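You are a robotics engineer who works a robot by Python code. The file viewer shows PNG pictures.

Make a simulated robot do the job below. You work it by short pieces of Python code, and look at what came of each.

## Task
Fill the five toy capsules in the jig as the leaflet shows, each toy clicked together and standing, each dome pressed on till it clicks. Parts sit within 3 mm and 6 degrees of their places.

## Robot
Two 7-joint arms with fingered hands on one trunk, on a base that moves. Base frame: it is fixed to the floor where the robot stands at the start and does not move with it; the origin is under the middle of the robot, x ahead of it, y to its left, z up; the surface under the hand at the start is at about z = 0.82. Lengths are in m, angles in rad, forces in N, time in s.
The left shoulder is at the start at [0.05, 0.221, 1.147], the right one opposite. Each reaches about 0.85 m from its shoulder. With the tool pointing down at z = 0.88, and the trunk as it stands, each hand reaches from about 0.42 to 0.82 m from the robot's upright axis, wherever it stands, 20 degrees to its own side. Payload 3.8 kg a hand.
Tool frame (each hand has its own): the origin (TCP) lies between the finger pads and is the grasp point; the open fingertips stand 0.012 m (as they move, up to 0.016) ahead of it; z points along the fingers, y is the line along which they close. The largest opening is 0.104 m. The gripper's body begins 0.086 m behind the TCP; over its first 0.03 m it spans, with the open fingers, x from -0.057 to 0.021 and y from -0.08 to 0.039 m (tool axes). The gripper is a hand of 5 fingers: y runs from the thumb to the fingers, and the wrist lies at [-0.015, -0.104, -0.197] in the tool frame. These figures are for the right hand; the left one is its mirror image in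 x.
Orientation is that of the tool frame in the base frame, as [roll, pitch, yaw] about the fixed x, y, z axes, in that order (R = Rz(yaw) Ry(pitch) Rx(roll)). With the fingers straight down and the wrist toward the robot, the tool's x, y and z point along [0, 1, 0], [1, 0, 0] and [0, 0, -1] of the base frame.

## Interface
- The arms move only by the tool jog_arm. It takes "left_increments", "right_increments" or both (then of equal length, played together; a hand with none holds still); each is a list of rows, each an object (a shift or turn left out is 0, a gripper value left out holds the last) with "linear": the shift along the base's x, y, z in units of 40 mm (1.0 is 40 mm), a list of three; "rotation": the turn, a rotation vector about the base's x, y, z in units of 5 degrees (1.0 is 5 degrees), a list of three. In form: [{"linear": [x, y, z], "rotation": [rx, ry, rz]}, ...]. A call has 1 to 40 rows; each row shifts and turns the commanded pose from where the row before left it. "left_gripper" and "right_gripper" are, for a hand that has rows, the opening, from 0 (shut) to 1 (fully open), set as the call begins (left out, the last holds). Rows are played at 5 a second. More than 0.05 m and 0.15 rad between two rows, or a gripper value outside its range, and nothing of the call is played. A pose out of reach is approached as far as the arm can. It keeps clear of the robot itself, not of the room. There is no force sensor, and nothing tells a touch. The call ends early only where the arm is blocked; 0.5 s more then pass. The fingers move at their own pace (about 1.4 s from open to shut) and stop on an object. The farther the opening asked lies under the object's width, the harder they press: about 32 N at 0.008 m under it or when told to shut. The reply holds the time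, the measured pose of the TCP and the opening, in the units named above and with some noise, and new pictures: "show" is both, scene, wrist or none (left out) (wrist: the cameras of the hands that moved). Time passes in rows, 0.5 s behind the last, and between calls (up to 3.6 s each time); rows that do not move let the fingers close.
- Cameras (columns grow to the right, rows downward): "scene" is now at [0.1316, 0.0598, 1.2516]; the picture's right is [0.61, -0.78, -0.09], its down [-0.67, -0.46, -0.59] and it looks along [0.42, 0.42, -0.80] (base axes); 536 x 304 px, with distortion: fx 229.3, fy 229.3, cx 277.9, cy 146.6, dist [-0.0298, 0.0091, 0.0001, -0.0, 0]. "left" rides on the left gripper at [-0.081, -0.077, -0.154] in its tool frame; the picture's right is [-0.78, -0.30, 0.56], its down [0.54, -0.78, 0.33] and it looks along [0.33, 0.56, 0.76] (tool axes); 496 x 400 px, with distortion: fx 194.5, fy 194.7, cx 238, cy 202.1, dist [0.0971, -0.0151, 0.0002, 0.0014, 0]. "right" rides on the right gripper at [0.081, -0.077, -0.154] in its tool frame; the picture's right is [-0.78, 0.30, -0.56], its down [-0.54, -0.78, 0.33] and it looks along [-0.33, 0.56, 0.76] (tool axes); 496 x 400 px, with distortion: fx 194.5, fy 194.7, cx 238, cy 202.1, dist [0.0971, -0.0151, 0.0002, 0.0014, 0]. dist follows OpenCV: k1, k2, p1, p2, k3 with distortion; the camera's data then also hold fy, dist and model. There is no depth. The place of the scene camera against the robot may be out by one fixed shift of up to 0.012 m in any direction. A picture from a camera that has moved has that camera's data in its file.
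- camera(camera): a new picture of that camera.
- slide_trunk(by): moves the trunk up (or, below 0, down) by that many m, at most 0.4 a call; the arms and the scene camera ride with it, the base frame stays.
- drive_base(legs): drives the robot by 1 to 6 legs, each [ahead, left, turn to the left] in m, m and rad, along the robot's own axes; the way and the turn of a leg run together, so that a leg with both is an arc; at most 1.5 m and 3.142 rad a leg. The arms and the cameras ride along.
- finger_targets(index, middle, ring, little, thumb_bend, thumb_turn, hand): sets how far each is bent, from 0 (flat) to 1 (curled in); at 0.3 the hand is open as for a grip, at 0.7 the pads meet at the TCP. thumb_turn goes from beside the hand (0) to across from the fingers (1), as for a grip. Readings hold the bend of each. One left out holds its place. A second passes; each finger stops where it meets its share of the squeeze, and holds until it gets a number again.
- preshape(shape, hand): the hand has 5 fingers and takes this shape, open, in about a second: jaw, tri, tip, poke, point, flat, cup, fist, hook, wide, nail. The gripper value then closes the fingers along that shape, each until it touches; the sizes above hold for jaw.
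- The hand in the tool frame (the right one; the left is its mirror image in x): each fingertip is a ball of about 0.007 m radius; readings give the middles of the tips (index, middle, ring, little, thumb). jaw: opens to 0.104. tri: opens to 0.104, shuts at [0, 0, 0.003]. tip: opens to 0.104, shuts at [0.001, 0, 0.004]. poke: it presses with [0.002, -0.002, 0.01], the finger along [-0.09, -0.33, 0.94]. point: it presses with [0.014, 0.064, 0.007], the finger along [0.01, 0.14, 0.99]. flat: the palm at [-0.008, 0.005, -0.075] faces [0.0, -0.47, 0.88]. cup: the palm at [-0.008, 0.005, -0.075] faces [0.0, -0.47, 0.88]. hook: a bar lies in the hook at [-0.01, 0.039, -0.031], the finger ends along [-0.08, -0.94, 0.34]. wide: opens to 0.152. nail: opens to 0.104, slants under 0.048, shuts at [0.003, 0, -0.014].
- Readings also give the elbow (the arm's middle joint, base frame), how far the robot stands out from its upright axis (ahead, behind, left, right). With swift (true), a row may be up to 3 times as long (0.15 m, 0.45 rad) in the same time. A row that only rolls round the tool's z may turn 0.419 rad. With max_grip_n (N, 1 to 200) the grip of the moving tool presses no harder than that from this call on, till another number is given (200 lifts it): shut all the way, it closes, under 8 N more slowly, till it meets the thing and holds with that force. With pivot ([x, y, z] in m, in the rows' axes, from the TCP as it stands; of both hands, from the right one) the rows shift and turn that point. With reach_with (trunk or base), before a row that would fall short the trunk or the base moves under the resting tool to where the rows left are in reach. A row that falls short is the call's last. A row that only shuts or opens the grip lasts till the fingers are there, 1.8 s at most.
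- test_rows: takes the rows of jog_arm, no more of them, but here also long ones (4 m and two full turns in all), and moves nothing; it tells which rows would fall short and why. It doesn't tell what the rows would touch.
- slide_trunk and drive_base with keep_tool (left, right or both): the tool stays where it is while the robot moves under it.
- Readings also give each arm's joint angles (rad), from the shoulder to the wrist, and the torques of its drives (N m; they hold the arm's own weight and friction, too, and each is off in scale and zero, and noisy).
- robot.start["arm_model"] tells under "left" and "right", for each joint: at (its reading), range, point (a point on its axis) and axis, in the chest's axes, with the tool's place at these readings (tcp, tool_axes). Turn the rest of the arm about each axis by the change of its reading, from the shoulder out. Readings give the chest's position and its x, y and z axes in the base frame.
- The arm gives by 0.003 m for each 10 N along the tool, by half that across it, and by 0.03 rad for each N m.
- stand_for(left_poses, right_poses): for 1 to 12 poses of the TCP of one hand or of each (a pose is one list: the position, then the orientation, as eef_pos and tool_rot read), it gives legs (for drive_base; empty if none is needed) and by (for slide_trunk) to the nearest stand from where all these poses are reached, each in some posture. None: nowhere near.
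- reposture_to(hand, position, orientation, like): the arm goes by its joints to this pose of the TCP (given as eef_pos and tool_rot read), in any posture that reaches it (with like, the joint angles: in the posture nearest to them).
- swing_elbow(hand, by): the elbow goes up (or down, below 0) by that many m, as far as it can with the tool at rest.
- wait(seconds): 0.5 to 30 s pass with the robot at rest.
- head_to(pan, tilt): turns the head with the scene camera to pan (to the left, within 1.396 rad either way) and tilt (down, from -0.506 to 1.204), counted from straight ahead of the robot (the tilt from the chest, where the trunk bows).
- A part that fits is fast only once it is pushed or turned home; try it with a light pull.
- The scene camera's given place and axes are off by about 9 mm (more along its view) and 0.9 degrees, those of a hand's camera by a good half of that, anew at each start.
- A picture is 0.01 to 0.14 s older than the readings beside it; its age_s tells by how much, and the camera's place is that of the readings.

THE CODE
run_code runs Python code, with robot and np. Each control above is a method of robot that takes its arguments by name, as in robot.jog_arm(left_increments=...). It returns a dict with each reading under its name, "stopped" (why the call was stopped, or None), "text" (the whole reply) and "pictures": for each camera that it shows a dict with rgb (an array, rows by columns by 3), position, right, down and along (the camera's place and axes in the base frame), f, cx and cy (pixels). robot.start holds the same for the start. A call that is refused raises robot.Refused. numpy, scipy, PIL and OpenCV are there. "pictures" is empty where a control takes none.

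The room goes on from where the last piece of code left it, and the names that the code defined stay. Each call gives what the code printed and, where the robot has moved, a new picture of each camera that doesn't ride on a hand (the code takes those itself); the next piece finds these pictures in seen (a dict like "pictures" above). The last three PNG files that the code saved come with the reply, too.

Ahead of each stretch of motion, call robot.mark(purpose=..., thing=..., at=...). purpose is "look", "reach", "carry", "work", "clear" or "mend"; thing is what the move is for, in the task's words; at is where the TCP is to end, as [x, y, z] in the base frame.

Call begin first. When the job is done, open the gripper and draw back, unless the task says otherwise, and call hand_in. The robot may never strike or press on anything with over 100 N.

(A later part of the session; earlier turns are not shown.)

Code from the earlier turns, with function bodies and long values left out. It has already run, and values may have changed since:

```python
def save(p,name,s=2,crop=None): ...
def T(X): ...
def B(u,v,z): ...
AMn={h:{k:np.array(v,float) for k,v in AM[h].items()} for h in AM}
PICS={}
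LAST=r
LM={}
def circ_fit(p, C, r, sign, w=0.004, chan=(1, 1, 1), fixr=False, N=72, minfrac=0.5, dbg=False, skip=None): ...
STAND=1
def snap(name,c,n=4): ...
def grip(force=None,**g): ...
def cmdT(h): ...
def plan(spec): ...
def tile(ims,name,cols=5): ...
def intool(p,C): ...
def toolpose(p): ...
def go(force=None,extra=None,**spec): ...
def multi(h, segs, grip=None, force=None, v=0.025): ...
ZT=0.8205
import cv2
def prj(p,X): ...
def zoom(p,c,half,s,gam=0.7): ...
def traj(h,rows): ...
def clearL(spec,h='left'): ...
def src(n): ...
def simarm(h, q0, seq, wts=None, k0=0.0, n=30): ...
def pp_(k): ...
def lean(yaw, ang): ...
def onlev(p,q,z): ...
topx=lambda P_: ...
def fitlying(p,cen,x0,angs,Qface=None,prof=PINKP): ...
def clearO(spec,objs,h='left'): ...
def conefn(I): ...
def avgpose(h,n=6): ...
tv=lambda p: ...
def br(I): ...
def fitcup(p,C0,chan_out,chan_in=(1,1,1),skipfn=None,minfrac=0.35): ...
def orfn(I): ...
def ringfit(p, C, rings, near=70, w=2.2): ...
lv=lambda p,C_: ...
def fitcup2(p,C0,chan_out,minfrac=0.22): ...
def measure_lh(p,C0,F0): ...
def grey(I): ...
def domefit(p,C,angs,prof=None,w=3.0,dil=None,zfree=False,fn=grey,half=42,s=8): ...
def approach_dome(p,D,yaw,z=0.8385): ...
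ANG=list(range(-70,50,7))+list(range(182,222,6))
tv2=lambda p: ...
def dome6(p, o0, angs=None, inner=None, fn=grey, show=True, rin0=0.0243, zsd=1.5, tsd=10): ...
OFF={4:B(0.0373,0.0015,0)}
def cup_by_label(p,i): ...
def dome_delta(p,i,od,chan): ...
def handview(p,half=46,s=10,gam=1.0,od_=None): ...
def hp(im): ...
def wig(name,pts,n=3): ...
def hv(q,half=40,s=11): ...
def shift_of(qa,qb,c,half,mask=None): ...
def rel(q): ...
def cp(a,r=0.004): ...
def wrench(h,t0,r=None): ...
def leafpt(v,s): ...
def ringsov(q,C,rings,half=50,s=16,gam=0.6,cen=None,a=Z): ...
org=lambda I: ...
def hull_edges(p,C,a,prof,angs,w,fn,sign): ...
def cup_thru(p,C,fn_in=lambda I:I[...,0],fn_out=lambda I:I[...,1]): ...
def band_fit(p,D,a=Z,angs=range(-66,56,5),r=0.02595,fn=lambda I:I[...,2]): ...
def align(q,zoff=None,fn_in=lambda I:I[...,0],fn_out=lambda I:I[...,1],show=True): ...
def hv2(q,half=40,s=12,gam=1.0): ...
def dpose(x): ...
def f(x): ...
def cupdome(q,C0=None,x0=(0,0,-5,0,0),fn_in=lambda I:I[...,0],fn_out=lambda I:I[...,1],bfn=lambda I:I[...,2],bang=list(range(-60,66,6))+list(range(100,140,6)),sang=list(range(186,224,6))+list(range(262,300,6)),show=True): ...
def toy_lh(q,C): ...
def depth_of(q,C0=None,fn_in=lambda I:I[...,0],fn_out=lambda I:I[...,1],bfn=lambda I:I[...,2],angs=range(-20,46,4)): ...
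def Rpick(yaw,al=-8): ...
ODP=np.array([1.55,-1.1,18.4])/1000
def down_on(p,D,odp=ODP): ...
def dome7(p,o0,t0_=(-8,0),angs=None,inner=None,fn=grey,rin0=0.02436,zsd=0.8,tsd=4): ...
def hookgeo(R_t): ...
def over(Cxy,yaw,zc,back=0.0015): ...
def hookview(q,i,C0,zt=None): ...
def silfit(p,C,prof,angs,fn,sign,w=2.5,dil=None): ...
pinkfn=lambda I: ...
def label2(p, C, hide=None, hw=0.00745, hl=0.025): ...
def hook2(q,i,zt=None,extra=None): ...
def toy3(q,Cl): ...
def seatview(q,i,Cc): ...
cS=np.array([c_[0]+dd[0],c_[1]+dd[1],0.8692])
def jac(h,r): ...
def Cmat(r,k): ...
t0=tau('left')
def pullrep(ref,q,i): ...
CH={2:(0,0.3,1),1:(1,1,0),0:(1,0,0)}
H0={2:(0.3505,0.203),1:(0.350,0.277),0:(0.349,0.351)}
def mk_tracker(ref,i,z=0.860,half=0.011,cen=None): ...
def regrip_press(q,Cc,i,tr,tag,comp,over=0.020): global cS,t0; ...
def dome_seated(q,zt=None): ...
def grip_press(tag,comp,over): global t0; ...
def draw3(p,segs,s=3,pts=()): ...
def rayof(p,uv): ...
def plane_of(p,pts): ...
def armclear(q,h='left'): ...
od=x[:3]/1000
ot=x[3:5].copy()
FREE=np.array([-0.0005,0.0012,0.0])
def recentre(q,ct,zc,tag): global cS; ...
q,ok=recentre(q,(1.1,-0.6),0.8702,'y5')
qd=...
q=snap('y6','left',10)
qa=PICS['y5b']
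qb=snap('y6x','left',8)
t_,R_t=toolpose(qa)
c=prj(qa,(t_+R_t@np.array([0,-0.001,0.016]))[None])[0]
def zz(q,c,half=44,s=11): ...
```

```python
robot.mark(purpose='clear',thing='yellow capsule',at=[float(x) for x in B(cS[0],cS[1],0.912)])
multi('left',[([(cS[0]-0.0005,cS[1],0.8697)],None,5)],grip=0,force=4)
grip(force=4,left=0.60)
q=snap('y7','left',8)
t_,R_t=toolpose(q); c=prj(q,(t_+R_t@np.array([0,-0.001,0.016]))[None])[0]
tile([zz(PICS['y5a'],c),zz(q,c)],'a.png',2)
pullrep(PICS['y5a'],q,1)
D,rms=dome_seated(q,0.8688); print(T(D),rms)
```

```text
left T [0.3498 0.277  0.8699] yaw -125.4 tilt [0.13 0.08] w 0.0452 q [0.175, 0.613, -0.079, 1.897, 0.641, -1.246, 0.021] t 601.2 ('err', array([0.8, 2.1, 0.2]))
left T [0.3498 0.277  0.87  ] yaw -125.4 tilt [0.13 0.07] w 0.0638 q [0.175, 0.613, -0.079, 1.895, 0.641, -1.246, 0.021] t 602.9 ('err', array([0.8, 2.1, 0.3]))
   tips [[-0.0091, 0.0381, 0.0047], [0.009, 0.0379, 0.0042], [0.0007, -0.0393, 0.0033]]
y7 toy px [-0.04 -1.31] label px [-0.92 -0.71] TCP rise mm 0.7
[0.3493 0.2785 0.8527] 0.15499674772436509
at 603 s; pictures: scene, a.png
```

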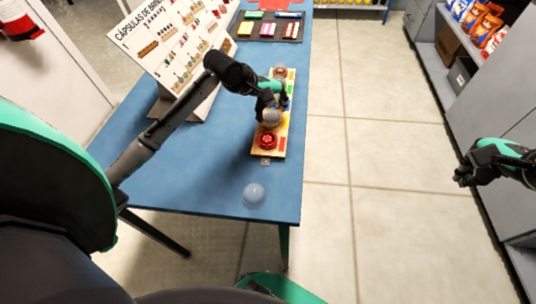

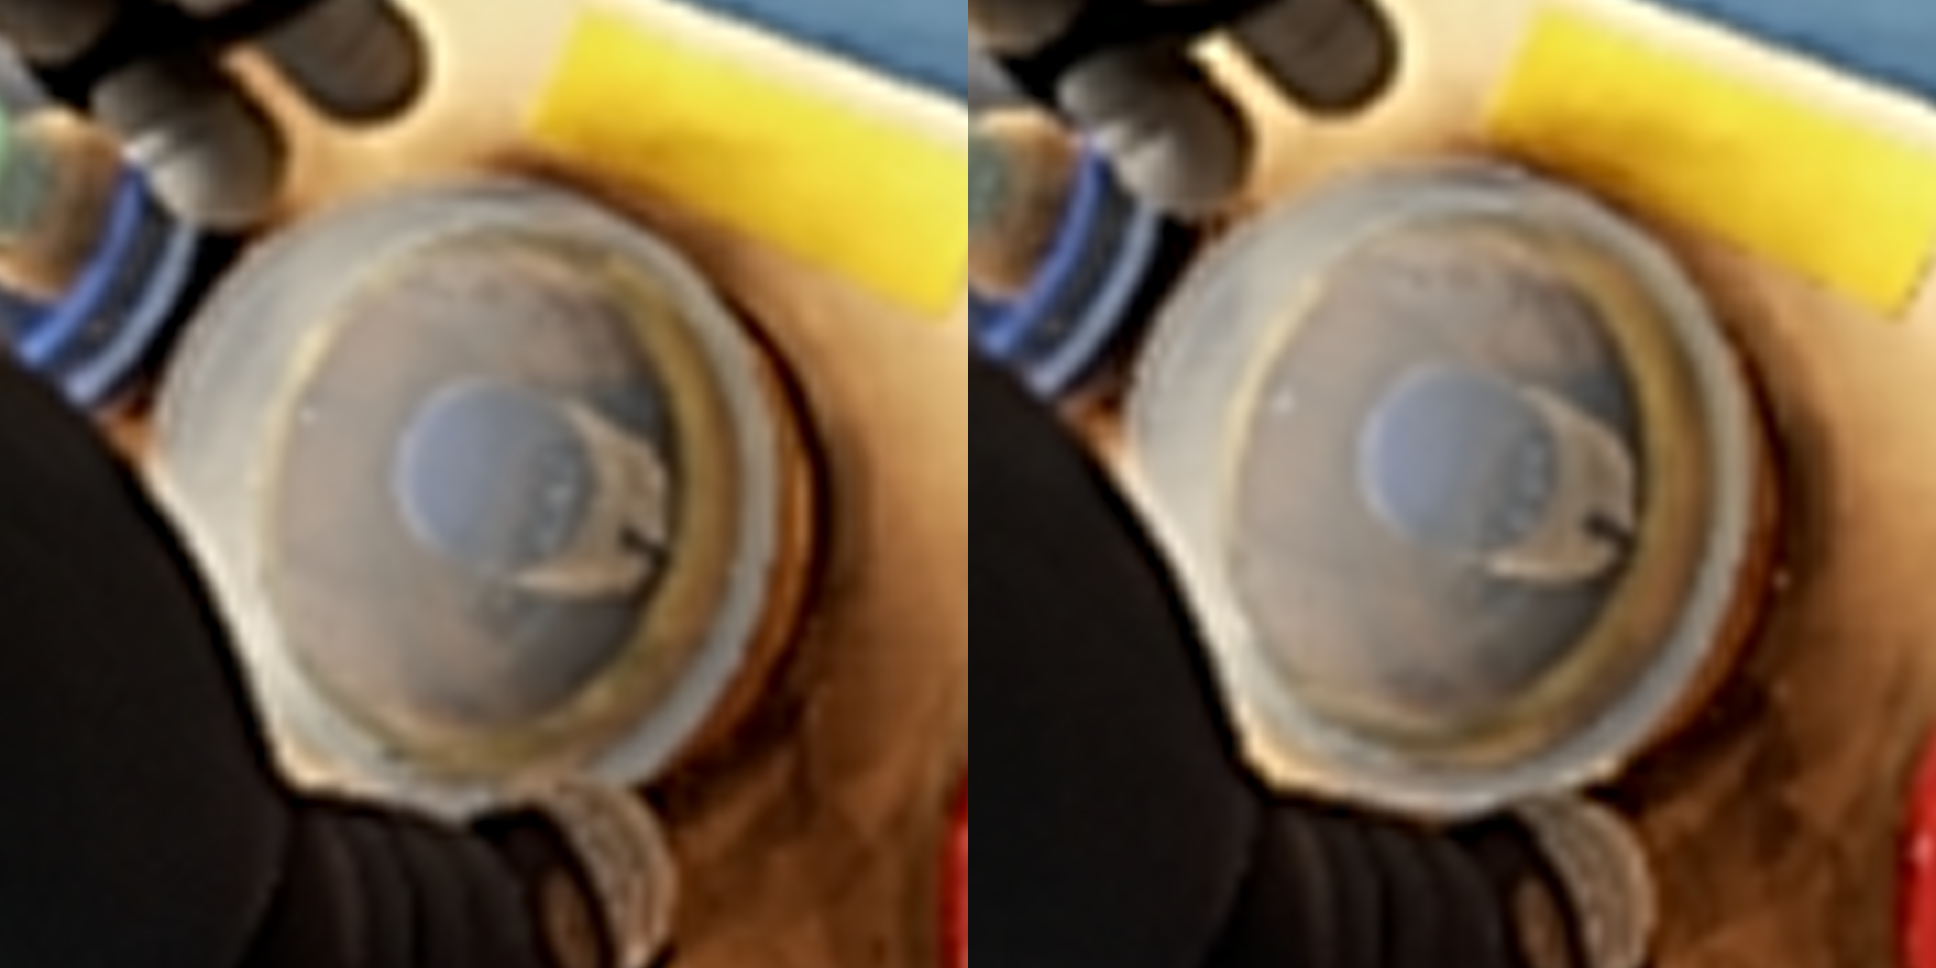

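```python
OFF[0]=B(0.0380,-0.0004,0)
D4=B(0.354,0.502,ZT)
for yw in (-125,-135,-145,-155,-165,-175):
    Rp=Rpick(yw); h=T(D4-Rp@ODP)
    spec=dict(left=dict(wps=[(cS[0],cS[1],0.912),(h[0],h[1],0.912),(h[0],h[1],0.878),(h[0],h[1],h[2])],R=Rp,v=0.03,blend=0.02))
    try:
        pl=plan(spec); t=robot.test_rows(left_increments=pl['left'][0])['text']; print(yw,h,t[:400])
    except Exception as e: print(yw,e)
```

```text
-125 [0.3542 0.5005 0.8389] left hand would fall short: row 9, 10 (row 9: joint 4 at its end (1 is at the shoulder); short by 0.018 m and 0.0 rad; another posture of the arm reaches the last pose; with reach_with the robot looks for a place from which the rows are in reach)
left fingertips at the last pose, as now bent (base frame): [[0.156, 0.554, 0.834], [0.173, 0.549, 0.832], [0.209, 0.583, 0.89], [0.222, 0.581, 0.894], [
-135 [0.3539 0.5005 0.8389] left hand would fall short: row 9, 10 (row 9: joint 4 at its end (1 is at the shoulder); short by 0.008 m and 0.0 rad; another posture of the arm reaches the last pose; with reach_with the robot looks for a place from which the rows are in reach)
left fingertips at the last pose, as now bent (base frame): [[0.15, 0.558, 0.834], [0.166, 0.55, 0.832], [0.207, 0.577, 0.89], [0.22, 0.573, 0.894], [0.1
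-145 [0.3537 0.5005 0.8389] left hand would fall short: row 10 (row 10: joint 4 at its end (1 is at the shoulder); short by 0.023 m and 0.017 rad; another posture of the arm reaches the last pose; with reach_with the robot looks for a place from which the rows are in reach)
left fingertips at the last pose, as now bent (base frame): [[0.145, 0.563, 0.834], [0.159, 0.552, 0.832], [0.204, 0.572, 0.89], [0.216, 0.566, 0.894], [
-155 [0.3534 0.5006 0.8389] left hand would fall short: row 10 (row 10: joint 4 at its end (1 is at the shoulder); short by 0.007 m and 0.0 rad; another posture of the arm reaches the last pose; with reach_with the robot looks for a place from which the rows are in reach)
left fingertips at the last pose, as now bent (base frame): [[0.141, 0.569, 0.834], [0.153, 0.555, 0.832], [0.201, 0.567, 0.89], [0.211, 0.559, 0.894], [0.
-165 [0.3532 0.5007 0.8389] every row is in reach
left fingertips at the last pose, as now bent (base frame): [[0.138, 0.575, 0.834], [0.148, 0.56, 0.832], [0.197, 0.563, 0.89], [0.206, 0.553, 0.894], [0.208, 0.609, 0.834]]
-175 [0.353  0.5009 0.8389] every row is in reach
left fingertips at the last pose, as now bent (base frame): [[0.136, 0.582, 0.834], [0.143, 0.565, 0.832], [0.192, 0.56, 0.89], [0.199, 0.549, 0.894], [0.21, 0.603, 0.834]]
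at 603 s; pictures: scene
```

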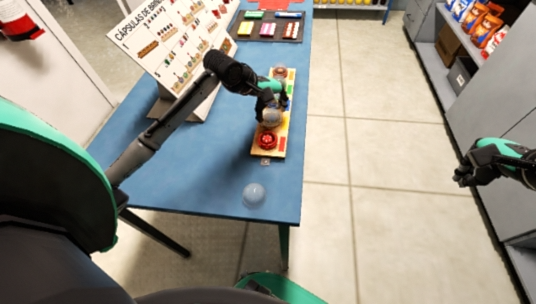

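```python
print(AMn['left']['range'].round(2).tolist(), STAND)
q0=LAST['left_joints'] if 'left_joints' in LAST else None
print([k for k in LAST.keys()])
for yw in (-160,-170,-180):
    Rp=Rpick(yw); h=T(D4-Rp@ODP)
    spec=dict(left=dict(wps=[(cS[0],cS[1],0.912),(h[0],h[1]-0.04,0.910),(h[0],h[1],0.878),(h[0],h[1],h[2])],R=Rp,v=0.03,blend=0.02,rs=(0.15,0.8)))
    try:
        pl=plan(spec); r=robot.test_rows(left_increments=pl['left'][0]); print(yw,h,len(pl['left'][0]),r['text'][:60])
    except Exception as e: print(yw,e)
```

```text
[[-1.15, 2.97], [-0.4, 2.57], [-2.57, 2.57], [0.03, 2.51], [-2.86, 2.86], [-2.01, 2.01], [-3.0, 3.0]] 7
['stopped', 'text', 'time_s', 'left_eef_pos', 'left_tool_rot', 'left_grip_width', 'left_shape', 'left_bend', 'left_fingertips', 'left_joint angles', 'left_joint torques', 'left_elbow', 'right_eef_pos', 'right_tool_rot', 'right_grip_width', 'right_shape', 'right_bend', 'right_fingertips', 'right_joint angles', 'right_joint torques', 'right_elbow', "left joints allow a turn about the tool's z of", 'trunk travel left (down, up)', 'robot x, y, heading', 'stands out', 'chest position', 'chest axes', 'head pan, tilt', 'pictures']
-160 [0.3533 0.5007 0.8389] 13 every row is in reach
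left fingertips at the last pose, as n
-170 [0.3531 0.5008 0.8389] 14 every row is in reach
left fingertips at the last pose, as n
-180 [0.3529 0.501  0.8389] 16 every row is in reach
left fingertips at the last pose, as n
at 603 s; pictures: scene
```

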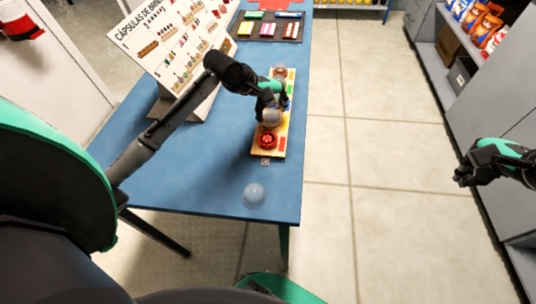

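```python
Rp=Rpick(-170); h=T(D4-Rp@ODP)
spec=dict(left=dict(wps=[(cS[0],cS[1],0.916),(h[0],h[1]-0.05,0.912),(h[0],h[1],0.878)],R=Rp,v=0.028,blend=0.02,rs=(0.2,0.85),grip=0.64))
clearL(spec)
pl=plan({k:dict(v) for k,v in spec.items()})
print([T(p).round(3).tolist() for p,R in traj('left',pl['left'][0])])
robot.mark(purpose='reach',thing='dome for the red capsule',at=[float(x) for x in B(*h)])
go(**spec)
p=snap('r0','left',6)
save(p,'a.png',2)
D,im=domefit(p,D4,range(-100,100,6),w=4)
tile([im],'b.png',1)
```

```text
leaflet clearance mm [180, 183, 191, 199, 200, 201, 203, 207, 208, 210, 213, 213, 218, 224, 226]
[[0.349, 0.275, 0.87], [0.349, 0.275, 0.877], [0.349, 0.275, 0.893], [0.35, 0.278, 0.914], [0.35, 0.299, 0.915], [0.35, 0.323, 0.915], [0.351, 0.346, 0.914], [0.351, 0.37, 0.914], [0.352, 0.393, 0.913], [0.352, 0.417, 0.913], [0.353, 0.441, 0.912], [0.353, 0.462, 0.904], [0.353, 0.481, 0.891], [0.353, 0.495, 0.882], [0.353, 0.501, 0.878]]
left T [0.3534 0.5033 0.876 ] yaw -170.7 tilt [-1.57  7.71] w 0.0686 q [-0.396, 0.684, 0.192, 2.353, 1.213, -1.37, -0.613] t 606.2 ('err', array([ 0.3,  2.5, -2. ]))
dome [0.3597 0.5035 0.8205] tool [ 0.0084 -0.0066  0.0548] rms 0.37 dil -0.13
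at 606 s; pictures: scene, a.png, b.png
```

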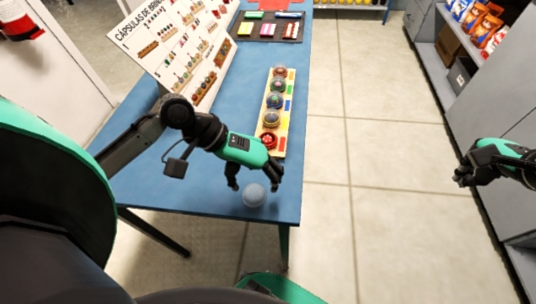

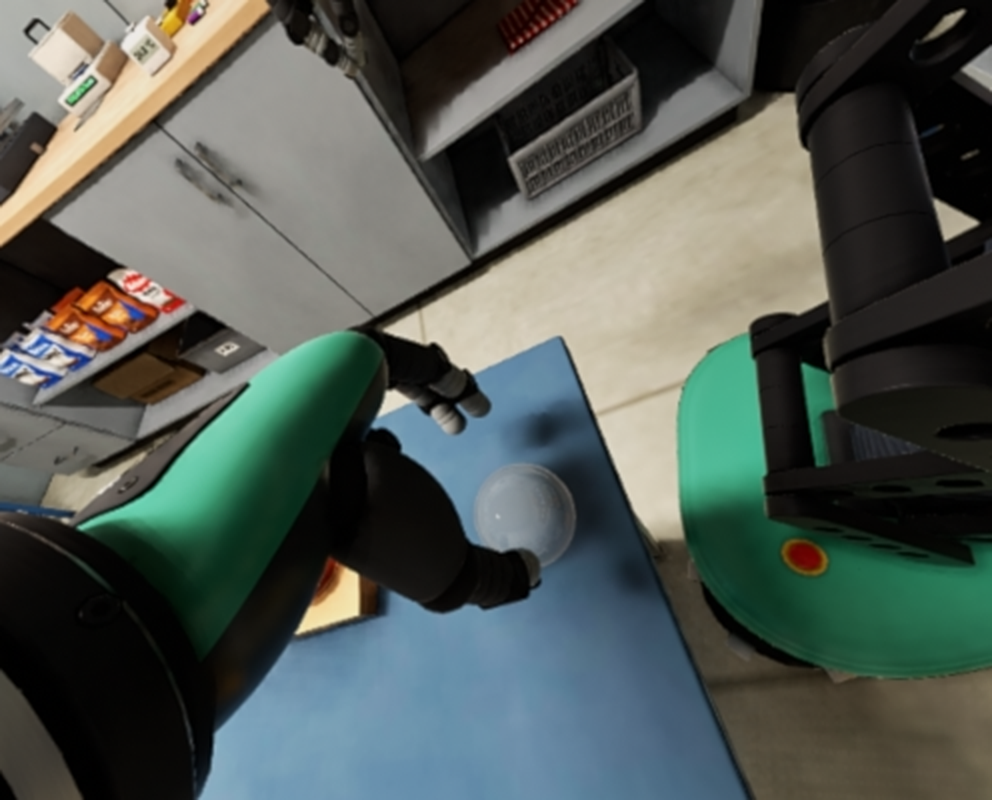

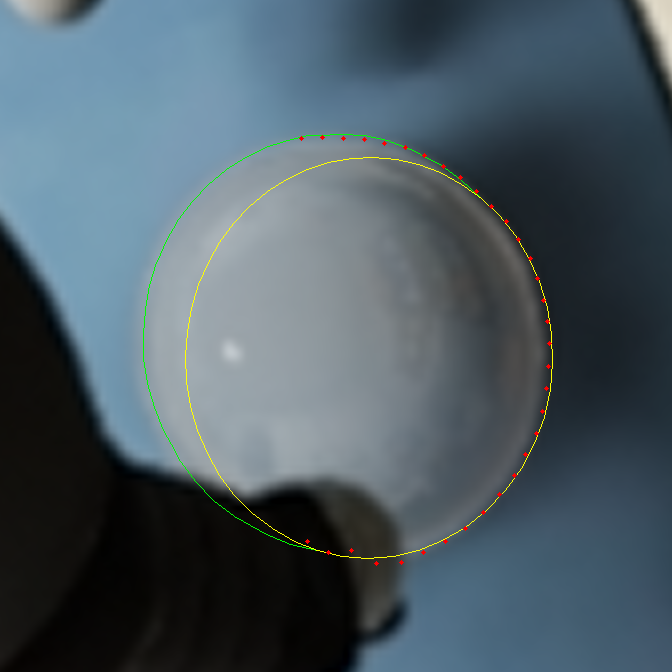

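```python
D,im=domefit(p,D,list(range(-180,66,6))+list(range(150,180,6)),w=2.5)
tile([im],'b.png',1)
t_,R_t=toolpose(p); c_=cmdT('left'); tg=D-R_t@ODP; print(T(tg),T(tg-t_),c_)
```

```text
dome [0.3597 0.5028 0.8205] tool [ 0.0091 -0.0064  0.0547] rms 0.23 dil 0.36
[0.3589 0.5017 0.8389] [ 0.0055 -0.0017 -0.037 ] [0.3531 0.5008 0.878 ]
at 606 s; pictures: b.png
```

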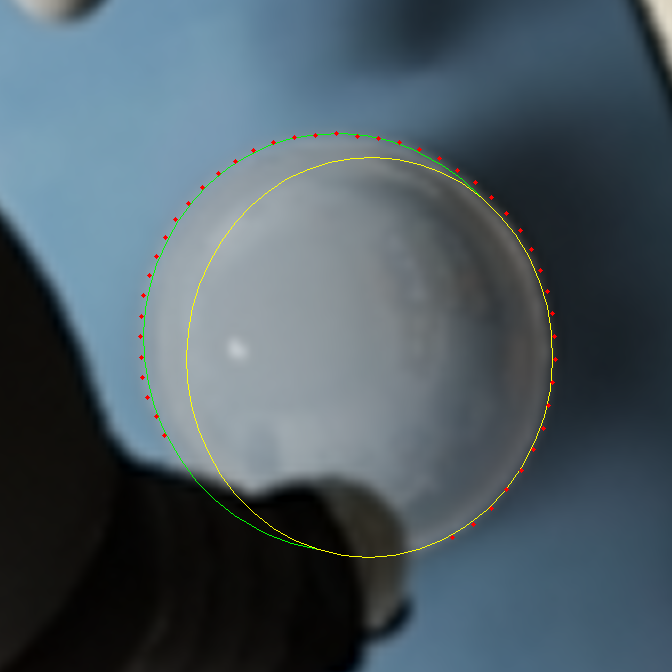

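```python
down_on(p,D)
p1=snap('r1','left',6)
D1,im=domefit(p1,D,list(range(-100,60,6)),w=2.5,dil=0.3)
tile([im],'b.png',1); print(ODP)
```

```text
left T [0.3574 0.5005 0.8385] yaw -170.8 tilt [-1.63  7.72] w 0.0686 q [-0.428, 0.661, 0.147, 2.264, 1.18, -1.297, -0.709] t 607.7 ('err', array([-1.2,  1.4,  0.1]))
dome [0.3576 0.5013 0.8205] tool [ 0.0017 -0.0005  0.018 ] rms 0.28 dil 0.0
[ 0.0015 -0.0011  0.0184]
at 608 s; pictures: scene, b.png
```

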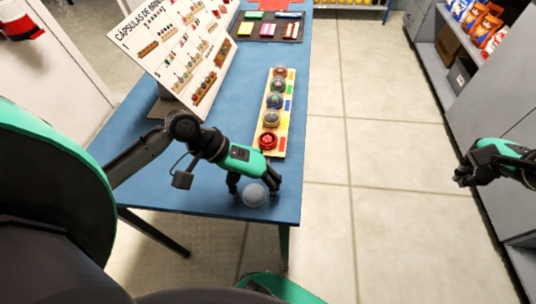

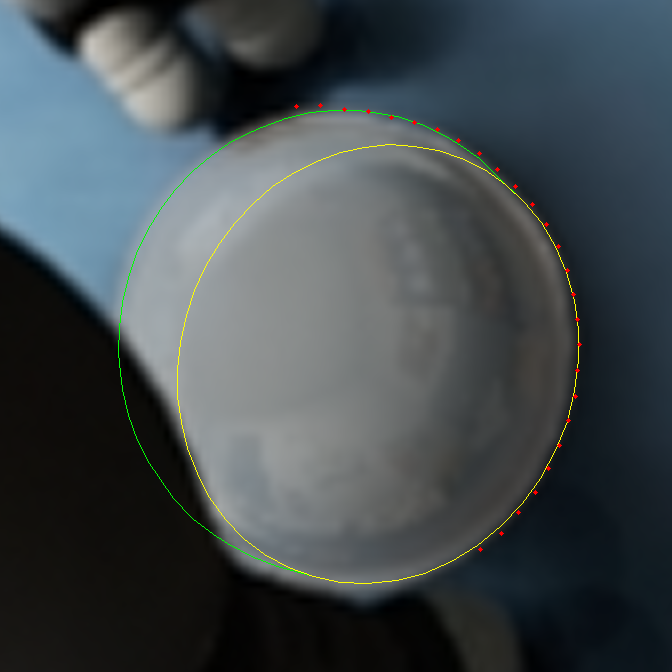

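```python
c_=cmdT('left')
best=None
for yw,vv in ((-125,0.44),(-135,0.44),(-145,0.44),(-150,0.45)):
    spec=dict(left=dict(wps=[(c_[0],c_[1],0.868),(0.354,vv,0.900)],yaw=yw,v=0.02,blend=0.02,rs=(0.25,1)))
    pl=plan({k:dict(v) for k,v in spec.items()}); t=robot.test_rows(left_increments=pl['left'][0])['text']; print(yw,vv,t[:140])
    if best is None and 'every row' in t: best=spec
print(best)
```

```text
-125 0.44 every row is in reach
left fingertips at the last pose, as now bent (base frame): [[0.175, 0.493, 0.894], [0.192, 0.489, 0.894], [0.221, 0.5
-135 0.44 every row is in reach
left fingertips at the last pose, as now bent (base frame): [[0.169, 0.498, 0.894], [0.185, 0.491, 0.894], [0.22, 0.52
-145 0.44 every row is in reach
left fingertips at the last pose, as now bent (base frame): [[0.164, 0.502, 0.894], [0.178, 0.493, 0.894], [0.219, 0.5
-150 0.45 every row is in reach
left fingertips at the last pose, as now bent (base frame): [[0.158, 0.515, 0.894], [0.171, 0.504, 0.894], [0.215, 0.5
{'left': {'wps': [(np.float64(0.3585835311738427), np.float64(0.49912935744493014), 0.868), (0.354, 0.44, 0.9)], 'yaw': -125, 'v': 0.02, 'blend': 0.02, 'rs': (0.25, 1)}}
at 608 s; pictures: scene
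```

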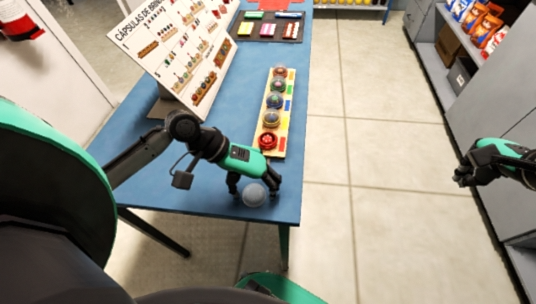

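```python
robot.mark(purpose='carry',thing='dome for the red capsule',at=[float(x) for x in B(0.348,0.352,0.876)])
grip(force=8,left=0)
go(left=dict(wps=[(c_[0],c_[1],0.868),(0.354,0.44,0.900)],yaw=-138,v=0.02,blend=0.02,rs=(0.3,1)))
p=snap('r2','left',8)
x,im=dome7(p,[0.0013,-0.0018,0.018],t0_=(-8.3,-1),tsd=0.8)
tile([im],'b.png',1); save(p,'a.png',2)
```

```text
left T [0.3572 0.5003 0.8389] yaw -170.8 tilt [-1.65  7.65] w 0.0493 q [-0.428, 0.661, 0.148, 2.265, 1.18, -1.297, -0.707] t 609.1 ('err', array([-1.3,  1.2,  0.5]))
   tips [[-0.0078, 0.0266, 0.0048], [0.0093, 0.0308, 0.0042], [-0.0005, -0.0377, 0.0023]]
left T [0.3534 0.4418 0.8982] yaw -138.5 tilt [0.29 0.28] w 0.0443 q [-0.344, 0.574, 0.161, 2.463, 0.705, -1.342, -0.084] t 611.7 ('err', array([-0.6,  1.8, -1.8]))
in tool [ 2.24 -1.74 18.19] tilt x,y deg [-9.4 -2.7] rin 24.43 dil 0.10 rms 0.69 T [0.3562 0.4414 0.8801]
at 612 s; pictures: scene, b.png, a.png
```

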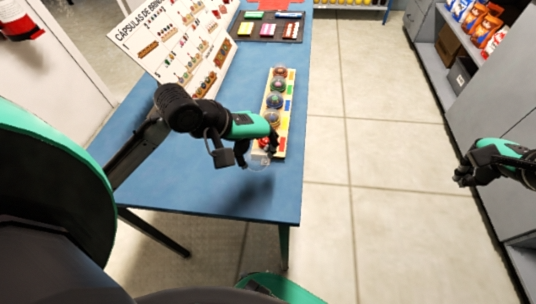

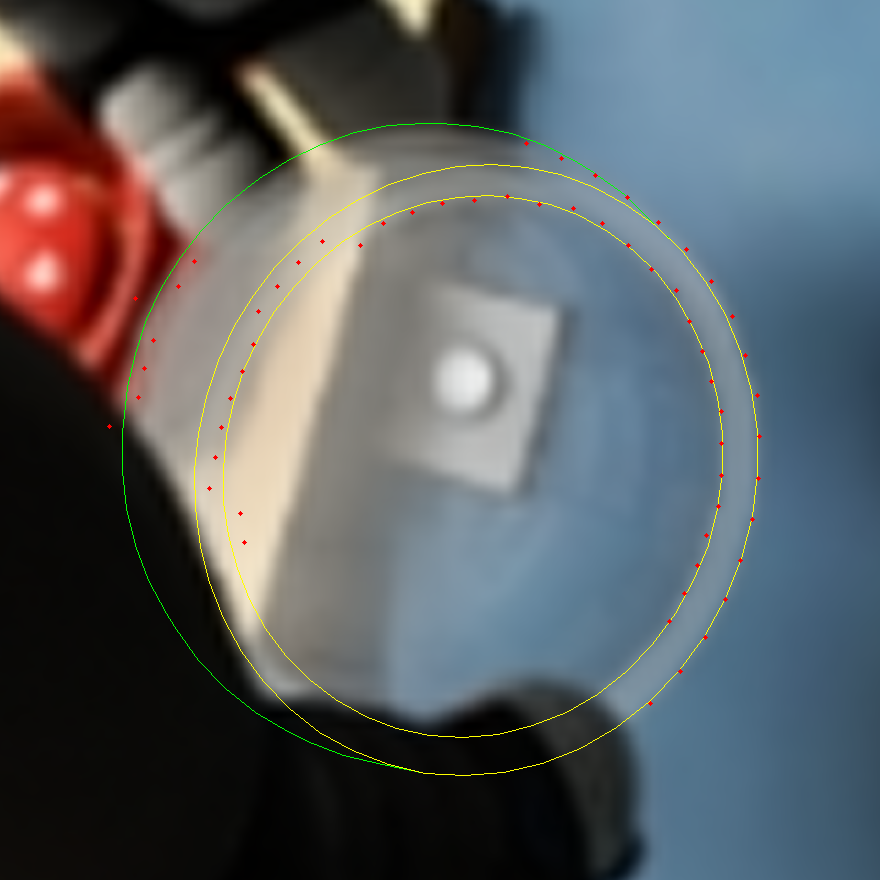

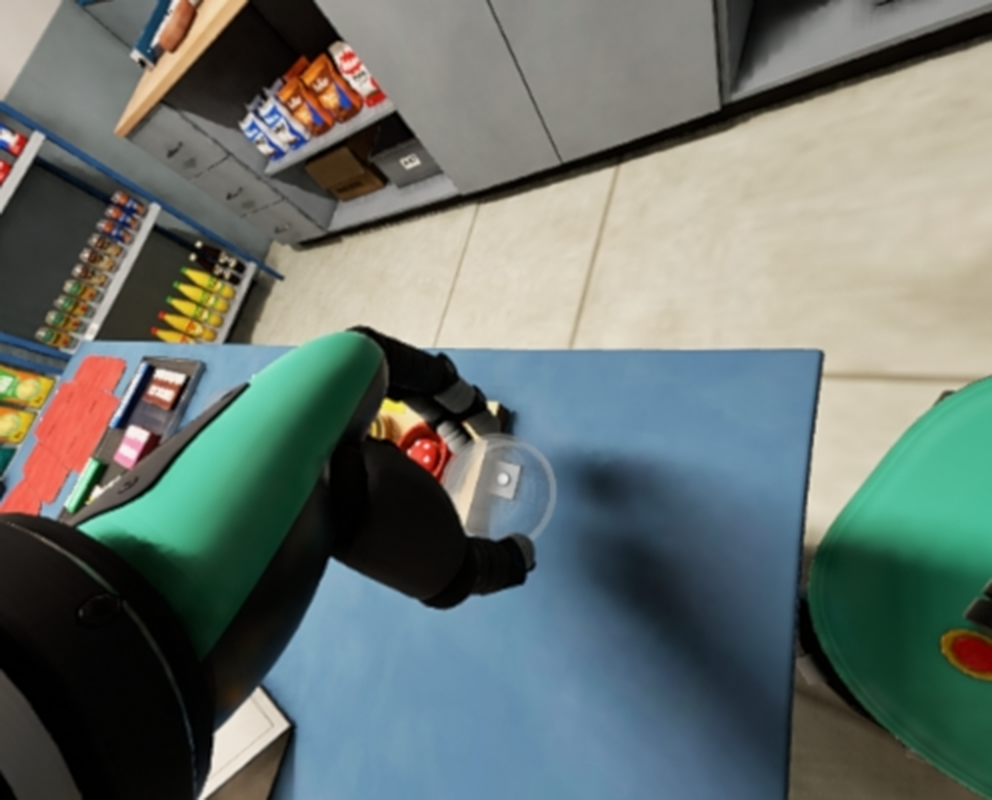

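```python
print(ANG)
x,im=dome7(p,[0.0013,-0.0018,0.018],t0_=(-8.3,-1),tsd=0.8,angs=list(range(-76,52,4)),inner=list(range(-104,44,4)))
print(od,ot)
x2,im2=dome7(p,[0.0013,-0.0018,0.018],t0_=(-8.3,-1),tsd=3,angs=list(range(-76,52,4)),inner=list(range(-104,44,4)))
tile([im],'b.png',1)
```

```text
[-70, -63, -56, -49, -42, -35, -28, -21, -14, -7, 0, 7, 14, 21, 28, 35, 42, 49, 182, 188, 194, 200, 206, 212, 218]
in tool [ 1.88 -2.01 18.22] tilt x,y deg [-7.1 -1. ] rin 24.26 dil 0.10 rms 0.21 T [0.3562 0.4418 0.88  ]
[ 0.0016 -0.0003  0.0181] [-8.0038 -1.0415]
in tool [ 1.75 -2.13 18.21] tilt x,y deg [-5.8 -0.7] rin 24.25 dil 0.10 rms 0.19 T [0.3562 0.442  0.88  ]
at 612 s; pictures: b.png
```

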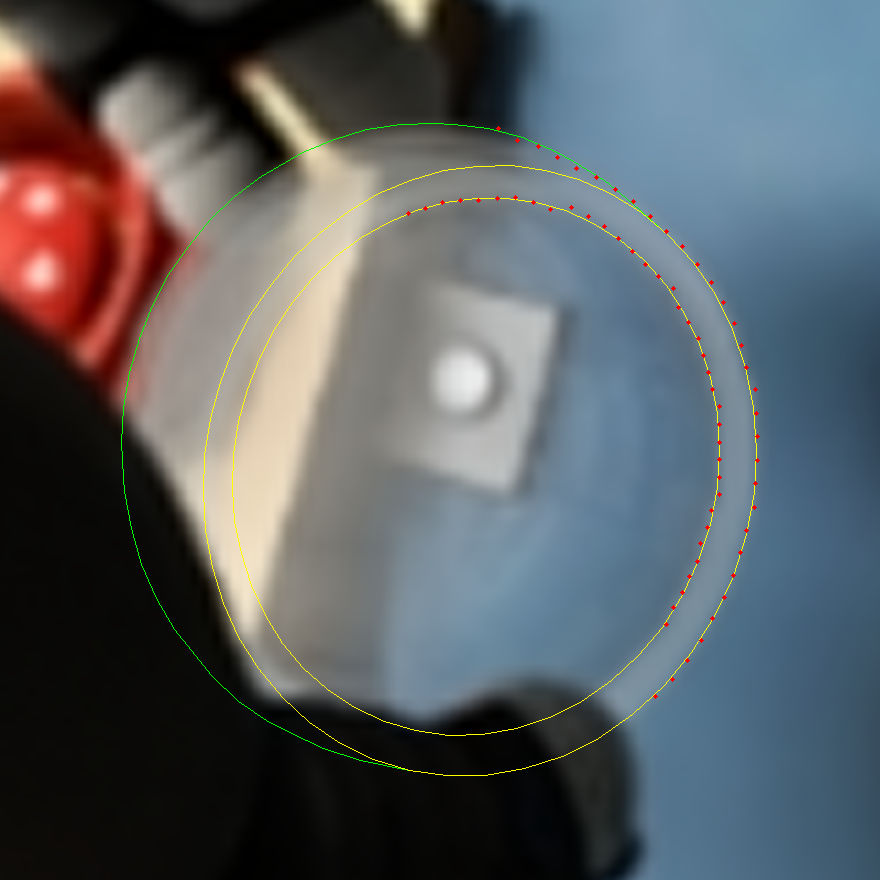

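```python
od=np.array([1.95,-1.95,18.2])/1000; ot=np.array([-8.0,-1.1])
tg=over((0.3480,0.3518),-125,0.8640,back=0.0018)-FREE; print(tg)
go(left=dict(wps=[(tg[0],tg[1]+0.02,0.904),(tg[0],tg[1],0.902),tuple(tg)],yaw=-125,v=0.018,blend=0.012,rs=(0,0.7)))
q=snap('r3','left',8)
al,ac,sT,pT,ims=hook2(q,0)
tile(ims,'a.png',2); print(sT,pT)
```

```text
[0.3445 0.3513 0.8822]
left T [0.3451 0.3546 0.8816] yaw -125.9 tilt [0.2 0.3] w 0.0443 q [-0.056, 0.539, 0.017, 2.196, 0.546, -1.346, 0.07] t 613.8 ('err', array([ 0.6,  3.2, -0.6]))
r3 label [0.3109 0.352 ] [0, 15, 6, 6] 0.11 | along 3.13 across -1.95 centre over lip 6.4
[ 0.7535 -0.6574  0.    ] [0.6574 0.7535 0.    ]
at 614 s; pictures: scene, a.png
```

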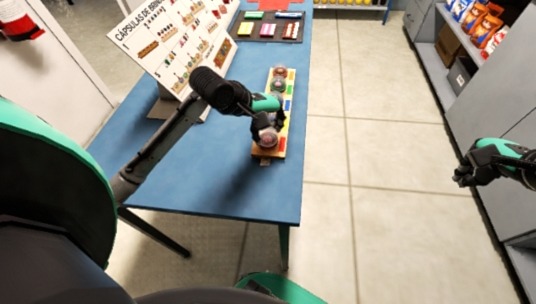

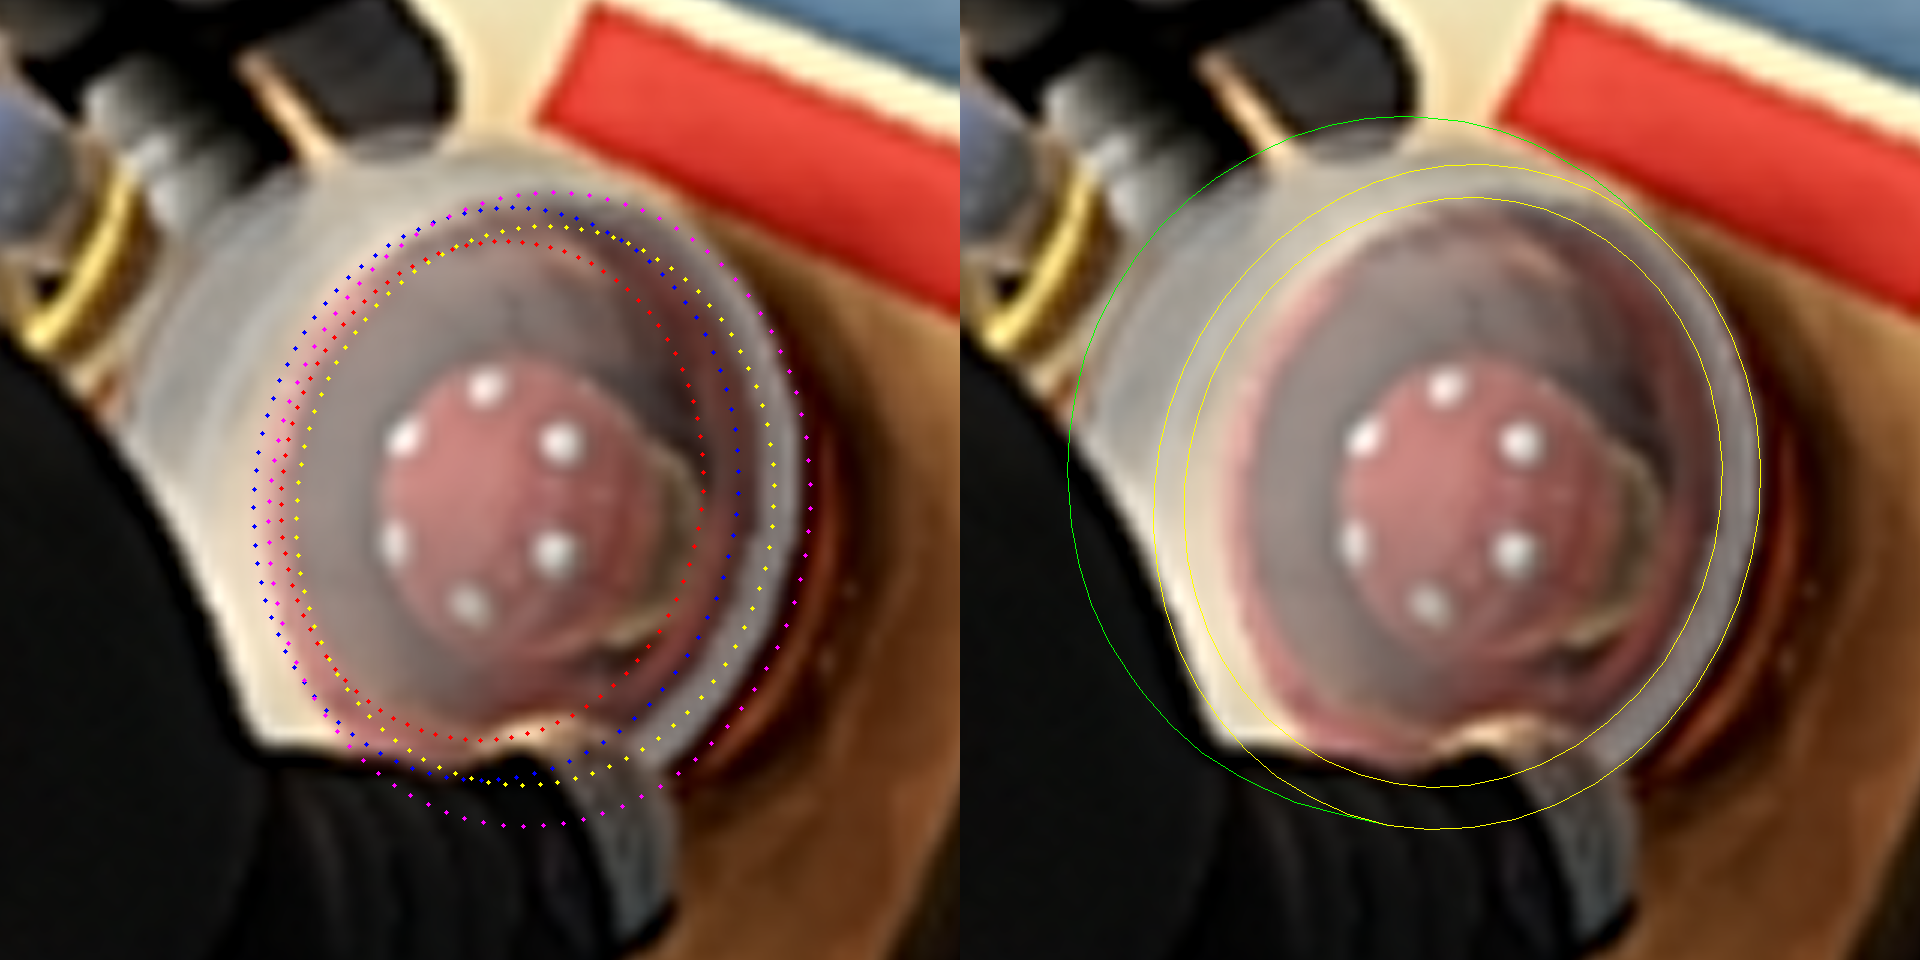

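```python
tr=mk_tracker(q,0,z=0.860); zt0=toolpose(q)[0][2]
c_=cmdT('left'); dd=0.55*((al-1.8)*sT+ac*pT)/1000
multi('left',[([(c_[0]+dd[0],c_[1]+dd[1],c_[2]-0.0027)],None,3)])
q=snap('r4','left',8)
al,ac,sT,pT,ims=hook2(q,0,None,tr)
tile(ims,'a.png',2)
```

```text
left T [0.3444 0.3516 0.8785] yaw -125.8 tilt [0.17 0.29] w 0.0443 q [-0.052, 0.538, 0.014, 2.183, 0.546, -1.339, 0.066] t 614.5 ('err', array([ 0.1,  1.6, -1. ]))
r4 label [0.3103 0.3506] [1, 15, 7, 6] 0.14 | along 2.07 across -0.74 centre over lip 3.3 | by toy along 1.94 across -0.82; toy-label along -0.14 across -0.09
at 615 s; pictures: scene, a.png
```

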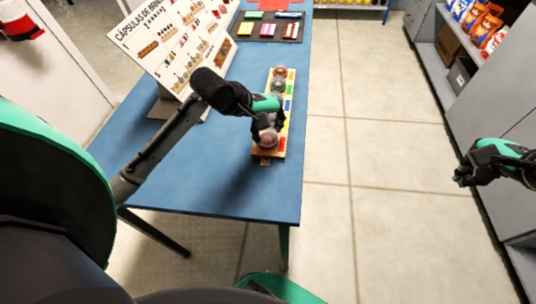

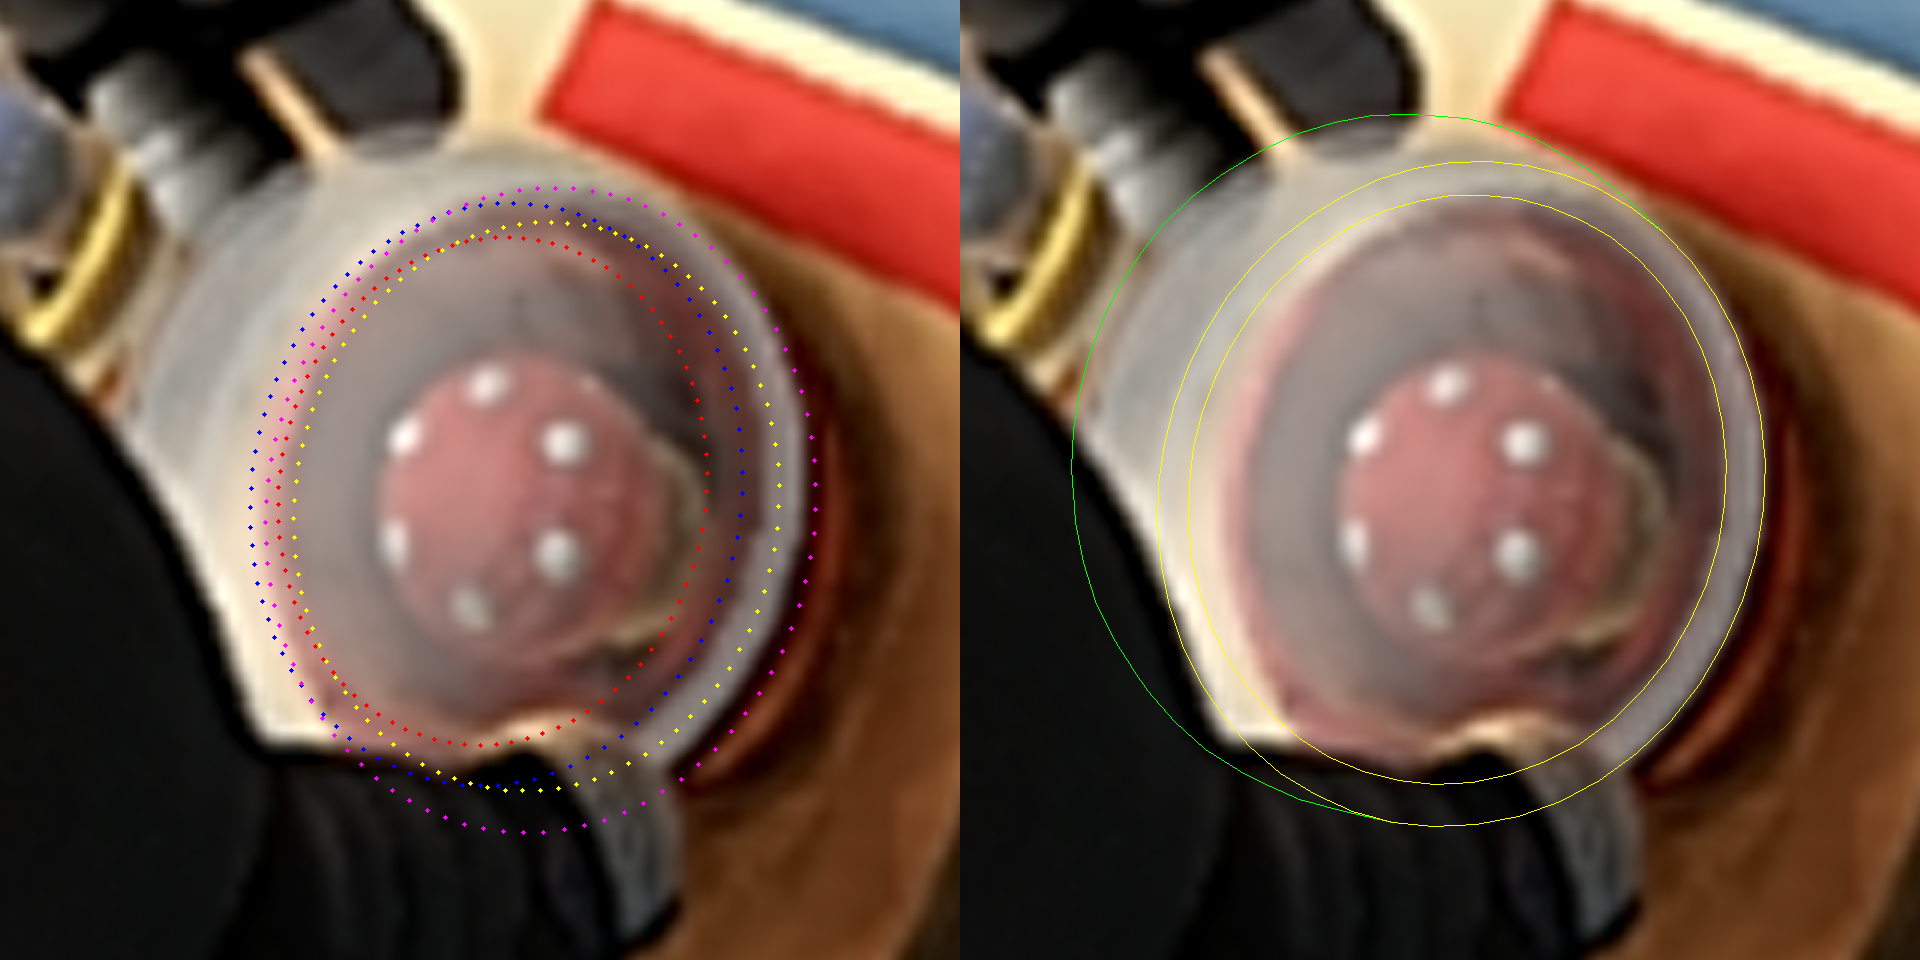

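```python
c_=cmdT('left'); dd=(0.5*ac*pT+0.1*sT)/1000
multi('left',[([(c_[0]+dd[0],c_[1]+dd[1],0.8762)],None,3)])
q=snap('r5','left',8)
al,ac,sT,pT,ims=hook2(q,0,None,tr)
tile(ims,'a.png',2)
```

```text
left T [0.3444 0.3519 0.8763] yaw -125.8 tilt [0.19 0.29] w 0.0443 q [-0.054, 0.536, 0.012, 2.178, 0.543, -1.33, 0.063] t 615.5 ('err', array([0.3, 2.2, 0.1]))
r5 label [0.3101 0.3516] [1, 15, 7, 6] 0.1 | along 1.50 across -0.38 centre over lip 1.1 | by toy along 1.68 across -0.44; toy-label along 0.18 across -0.06
at 616 s; pictures: scene, a.png
```

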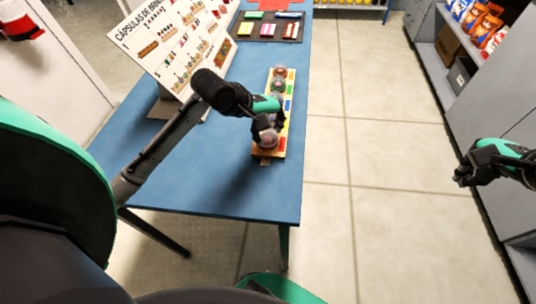

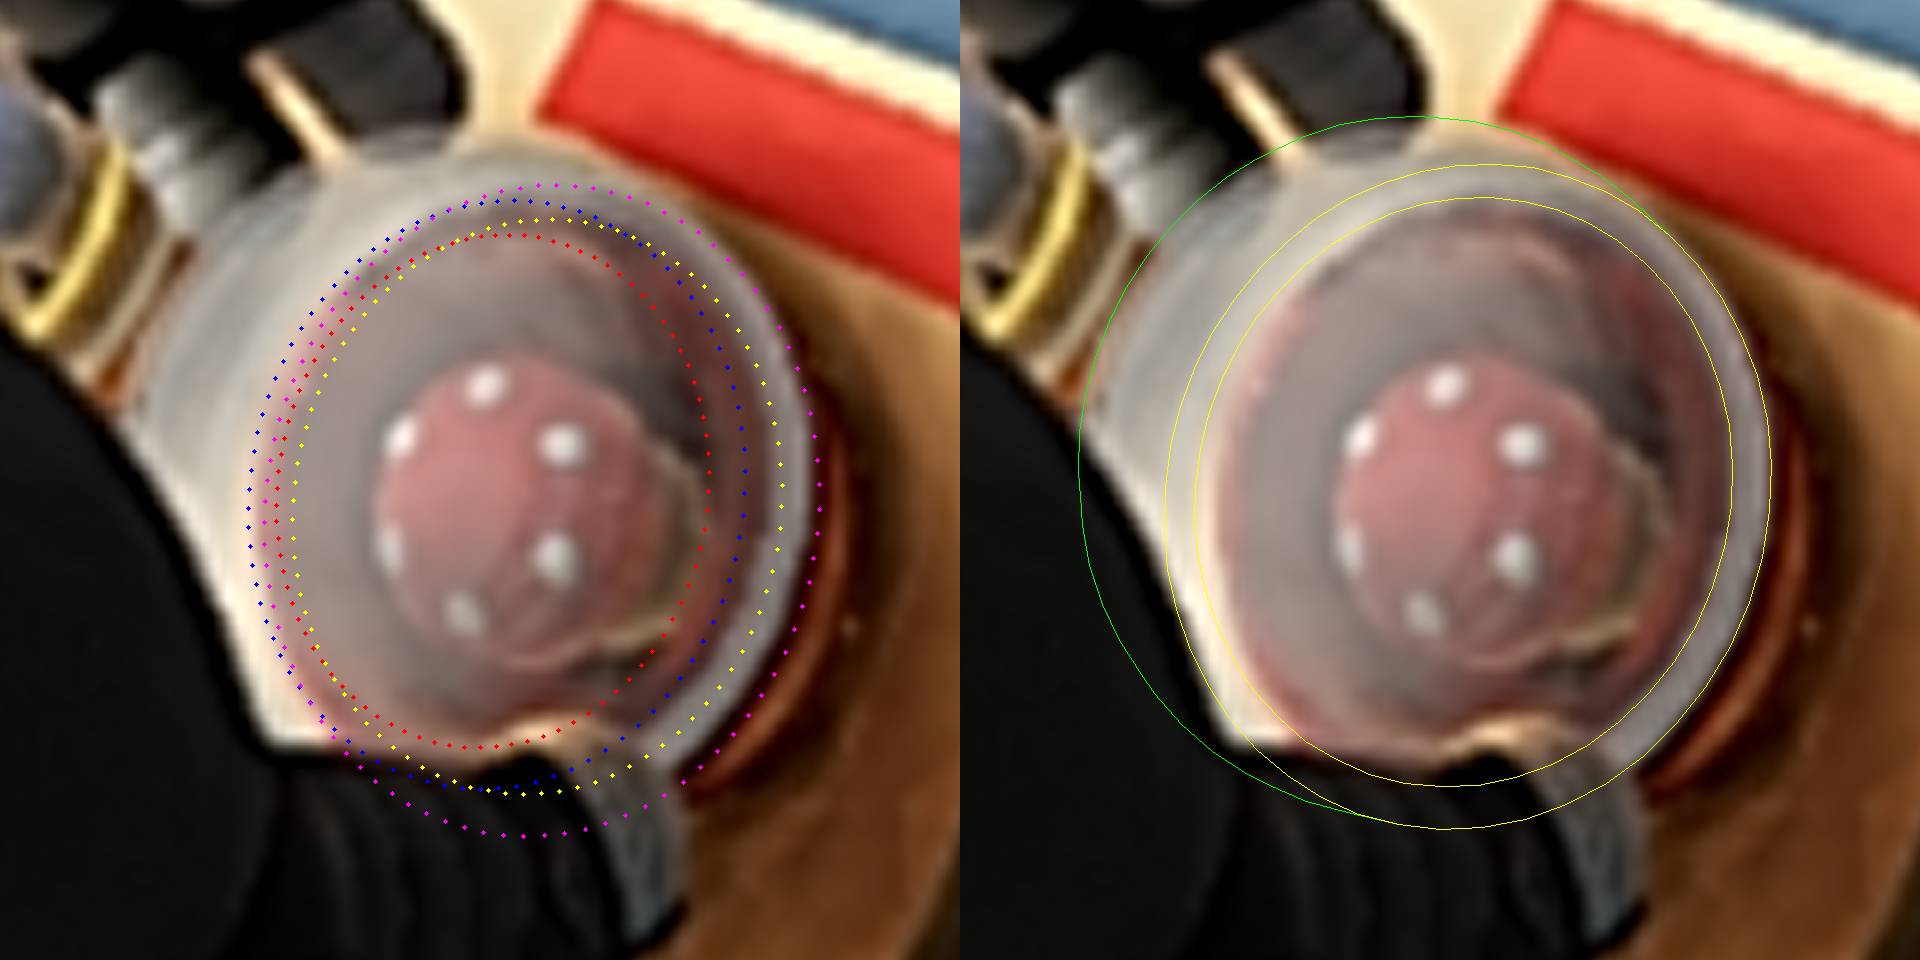

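```python
c_=cmdT('left'); dd=((al+1.2)*sT+0.5*ac*pT)/1000
multi('left',[([(c_[0]+dd[0],c_[1]+dd[1],0.8759)],None,4)])
q=snap('r6','left',8)
al,ac,sT,pT,ims=hook2(q,0,None,tr)
tile(ims,'a.png',2)
```

```text
left T [0.3454 0.3495 0.874 ] yaw -125.9 tilt [0.2  0.26] w 0.0443 q [-0.054, 0.539, 0.017, 2.171, 0.552, -1.326, 0.058] t 616.8 ('err', array([-0.7,  1.7, -1.9]))
r6 label [0.3094 0.3524] [2, 15, 7, 7] 0.14 | along -1.92 across 0.95 centre over lip -1.2 | by toy along -0.72 across 1.21; toy-label along 1.19 across 0.26
at 617 s; pictures: scene, a.png
```

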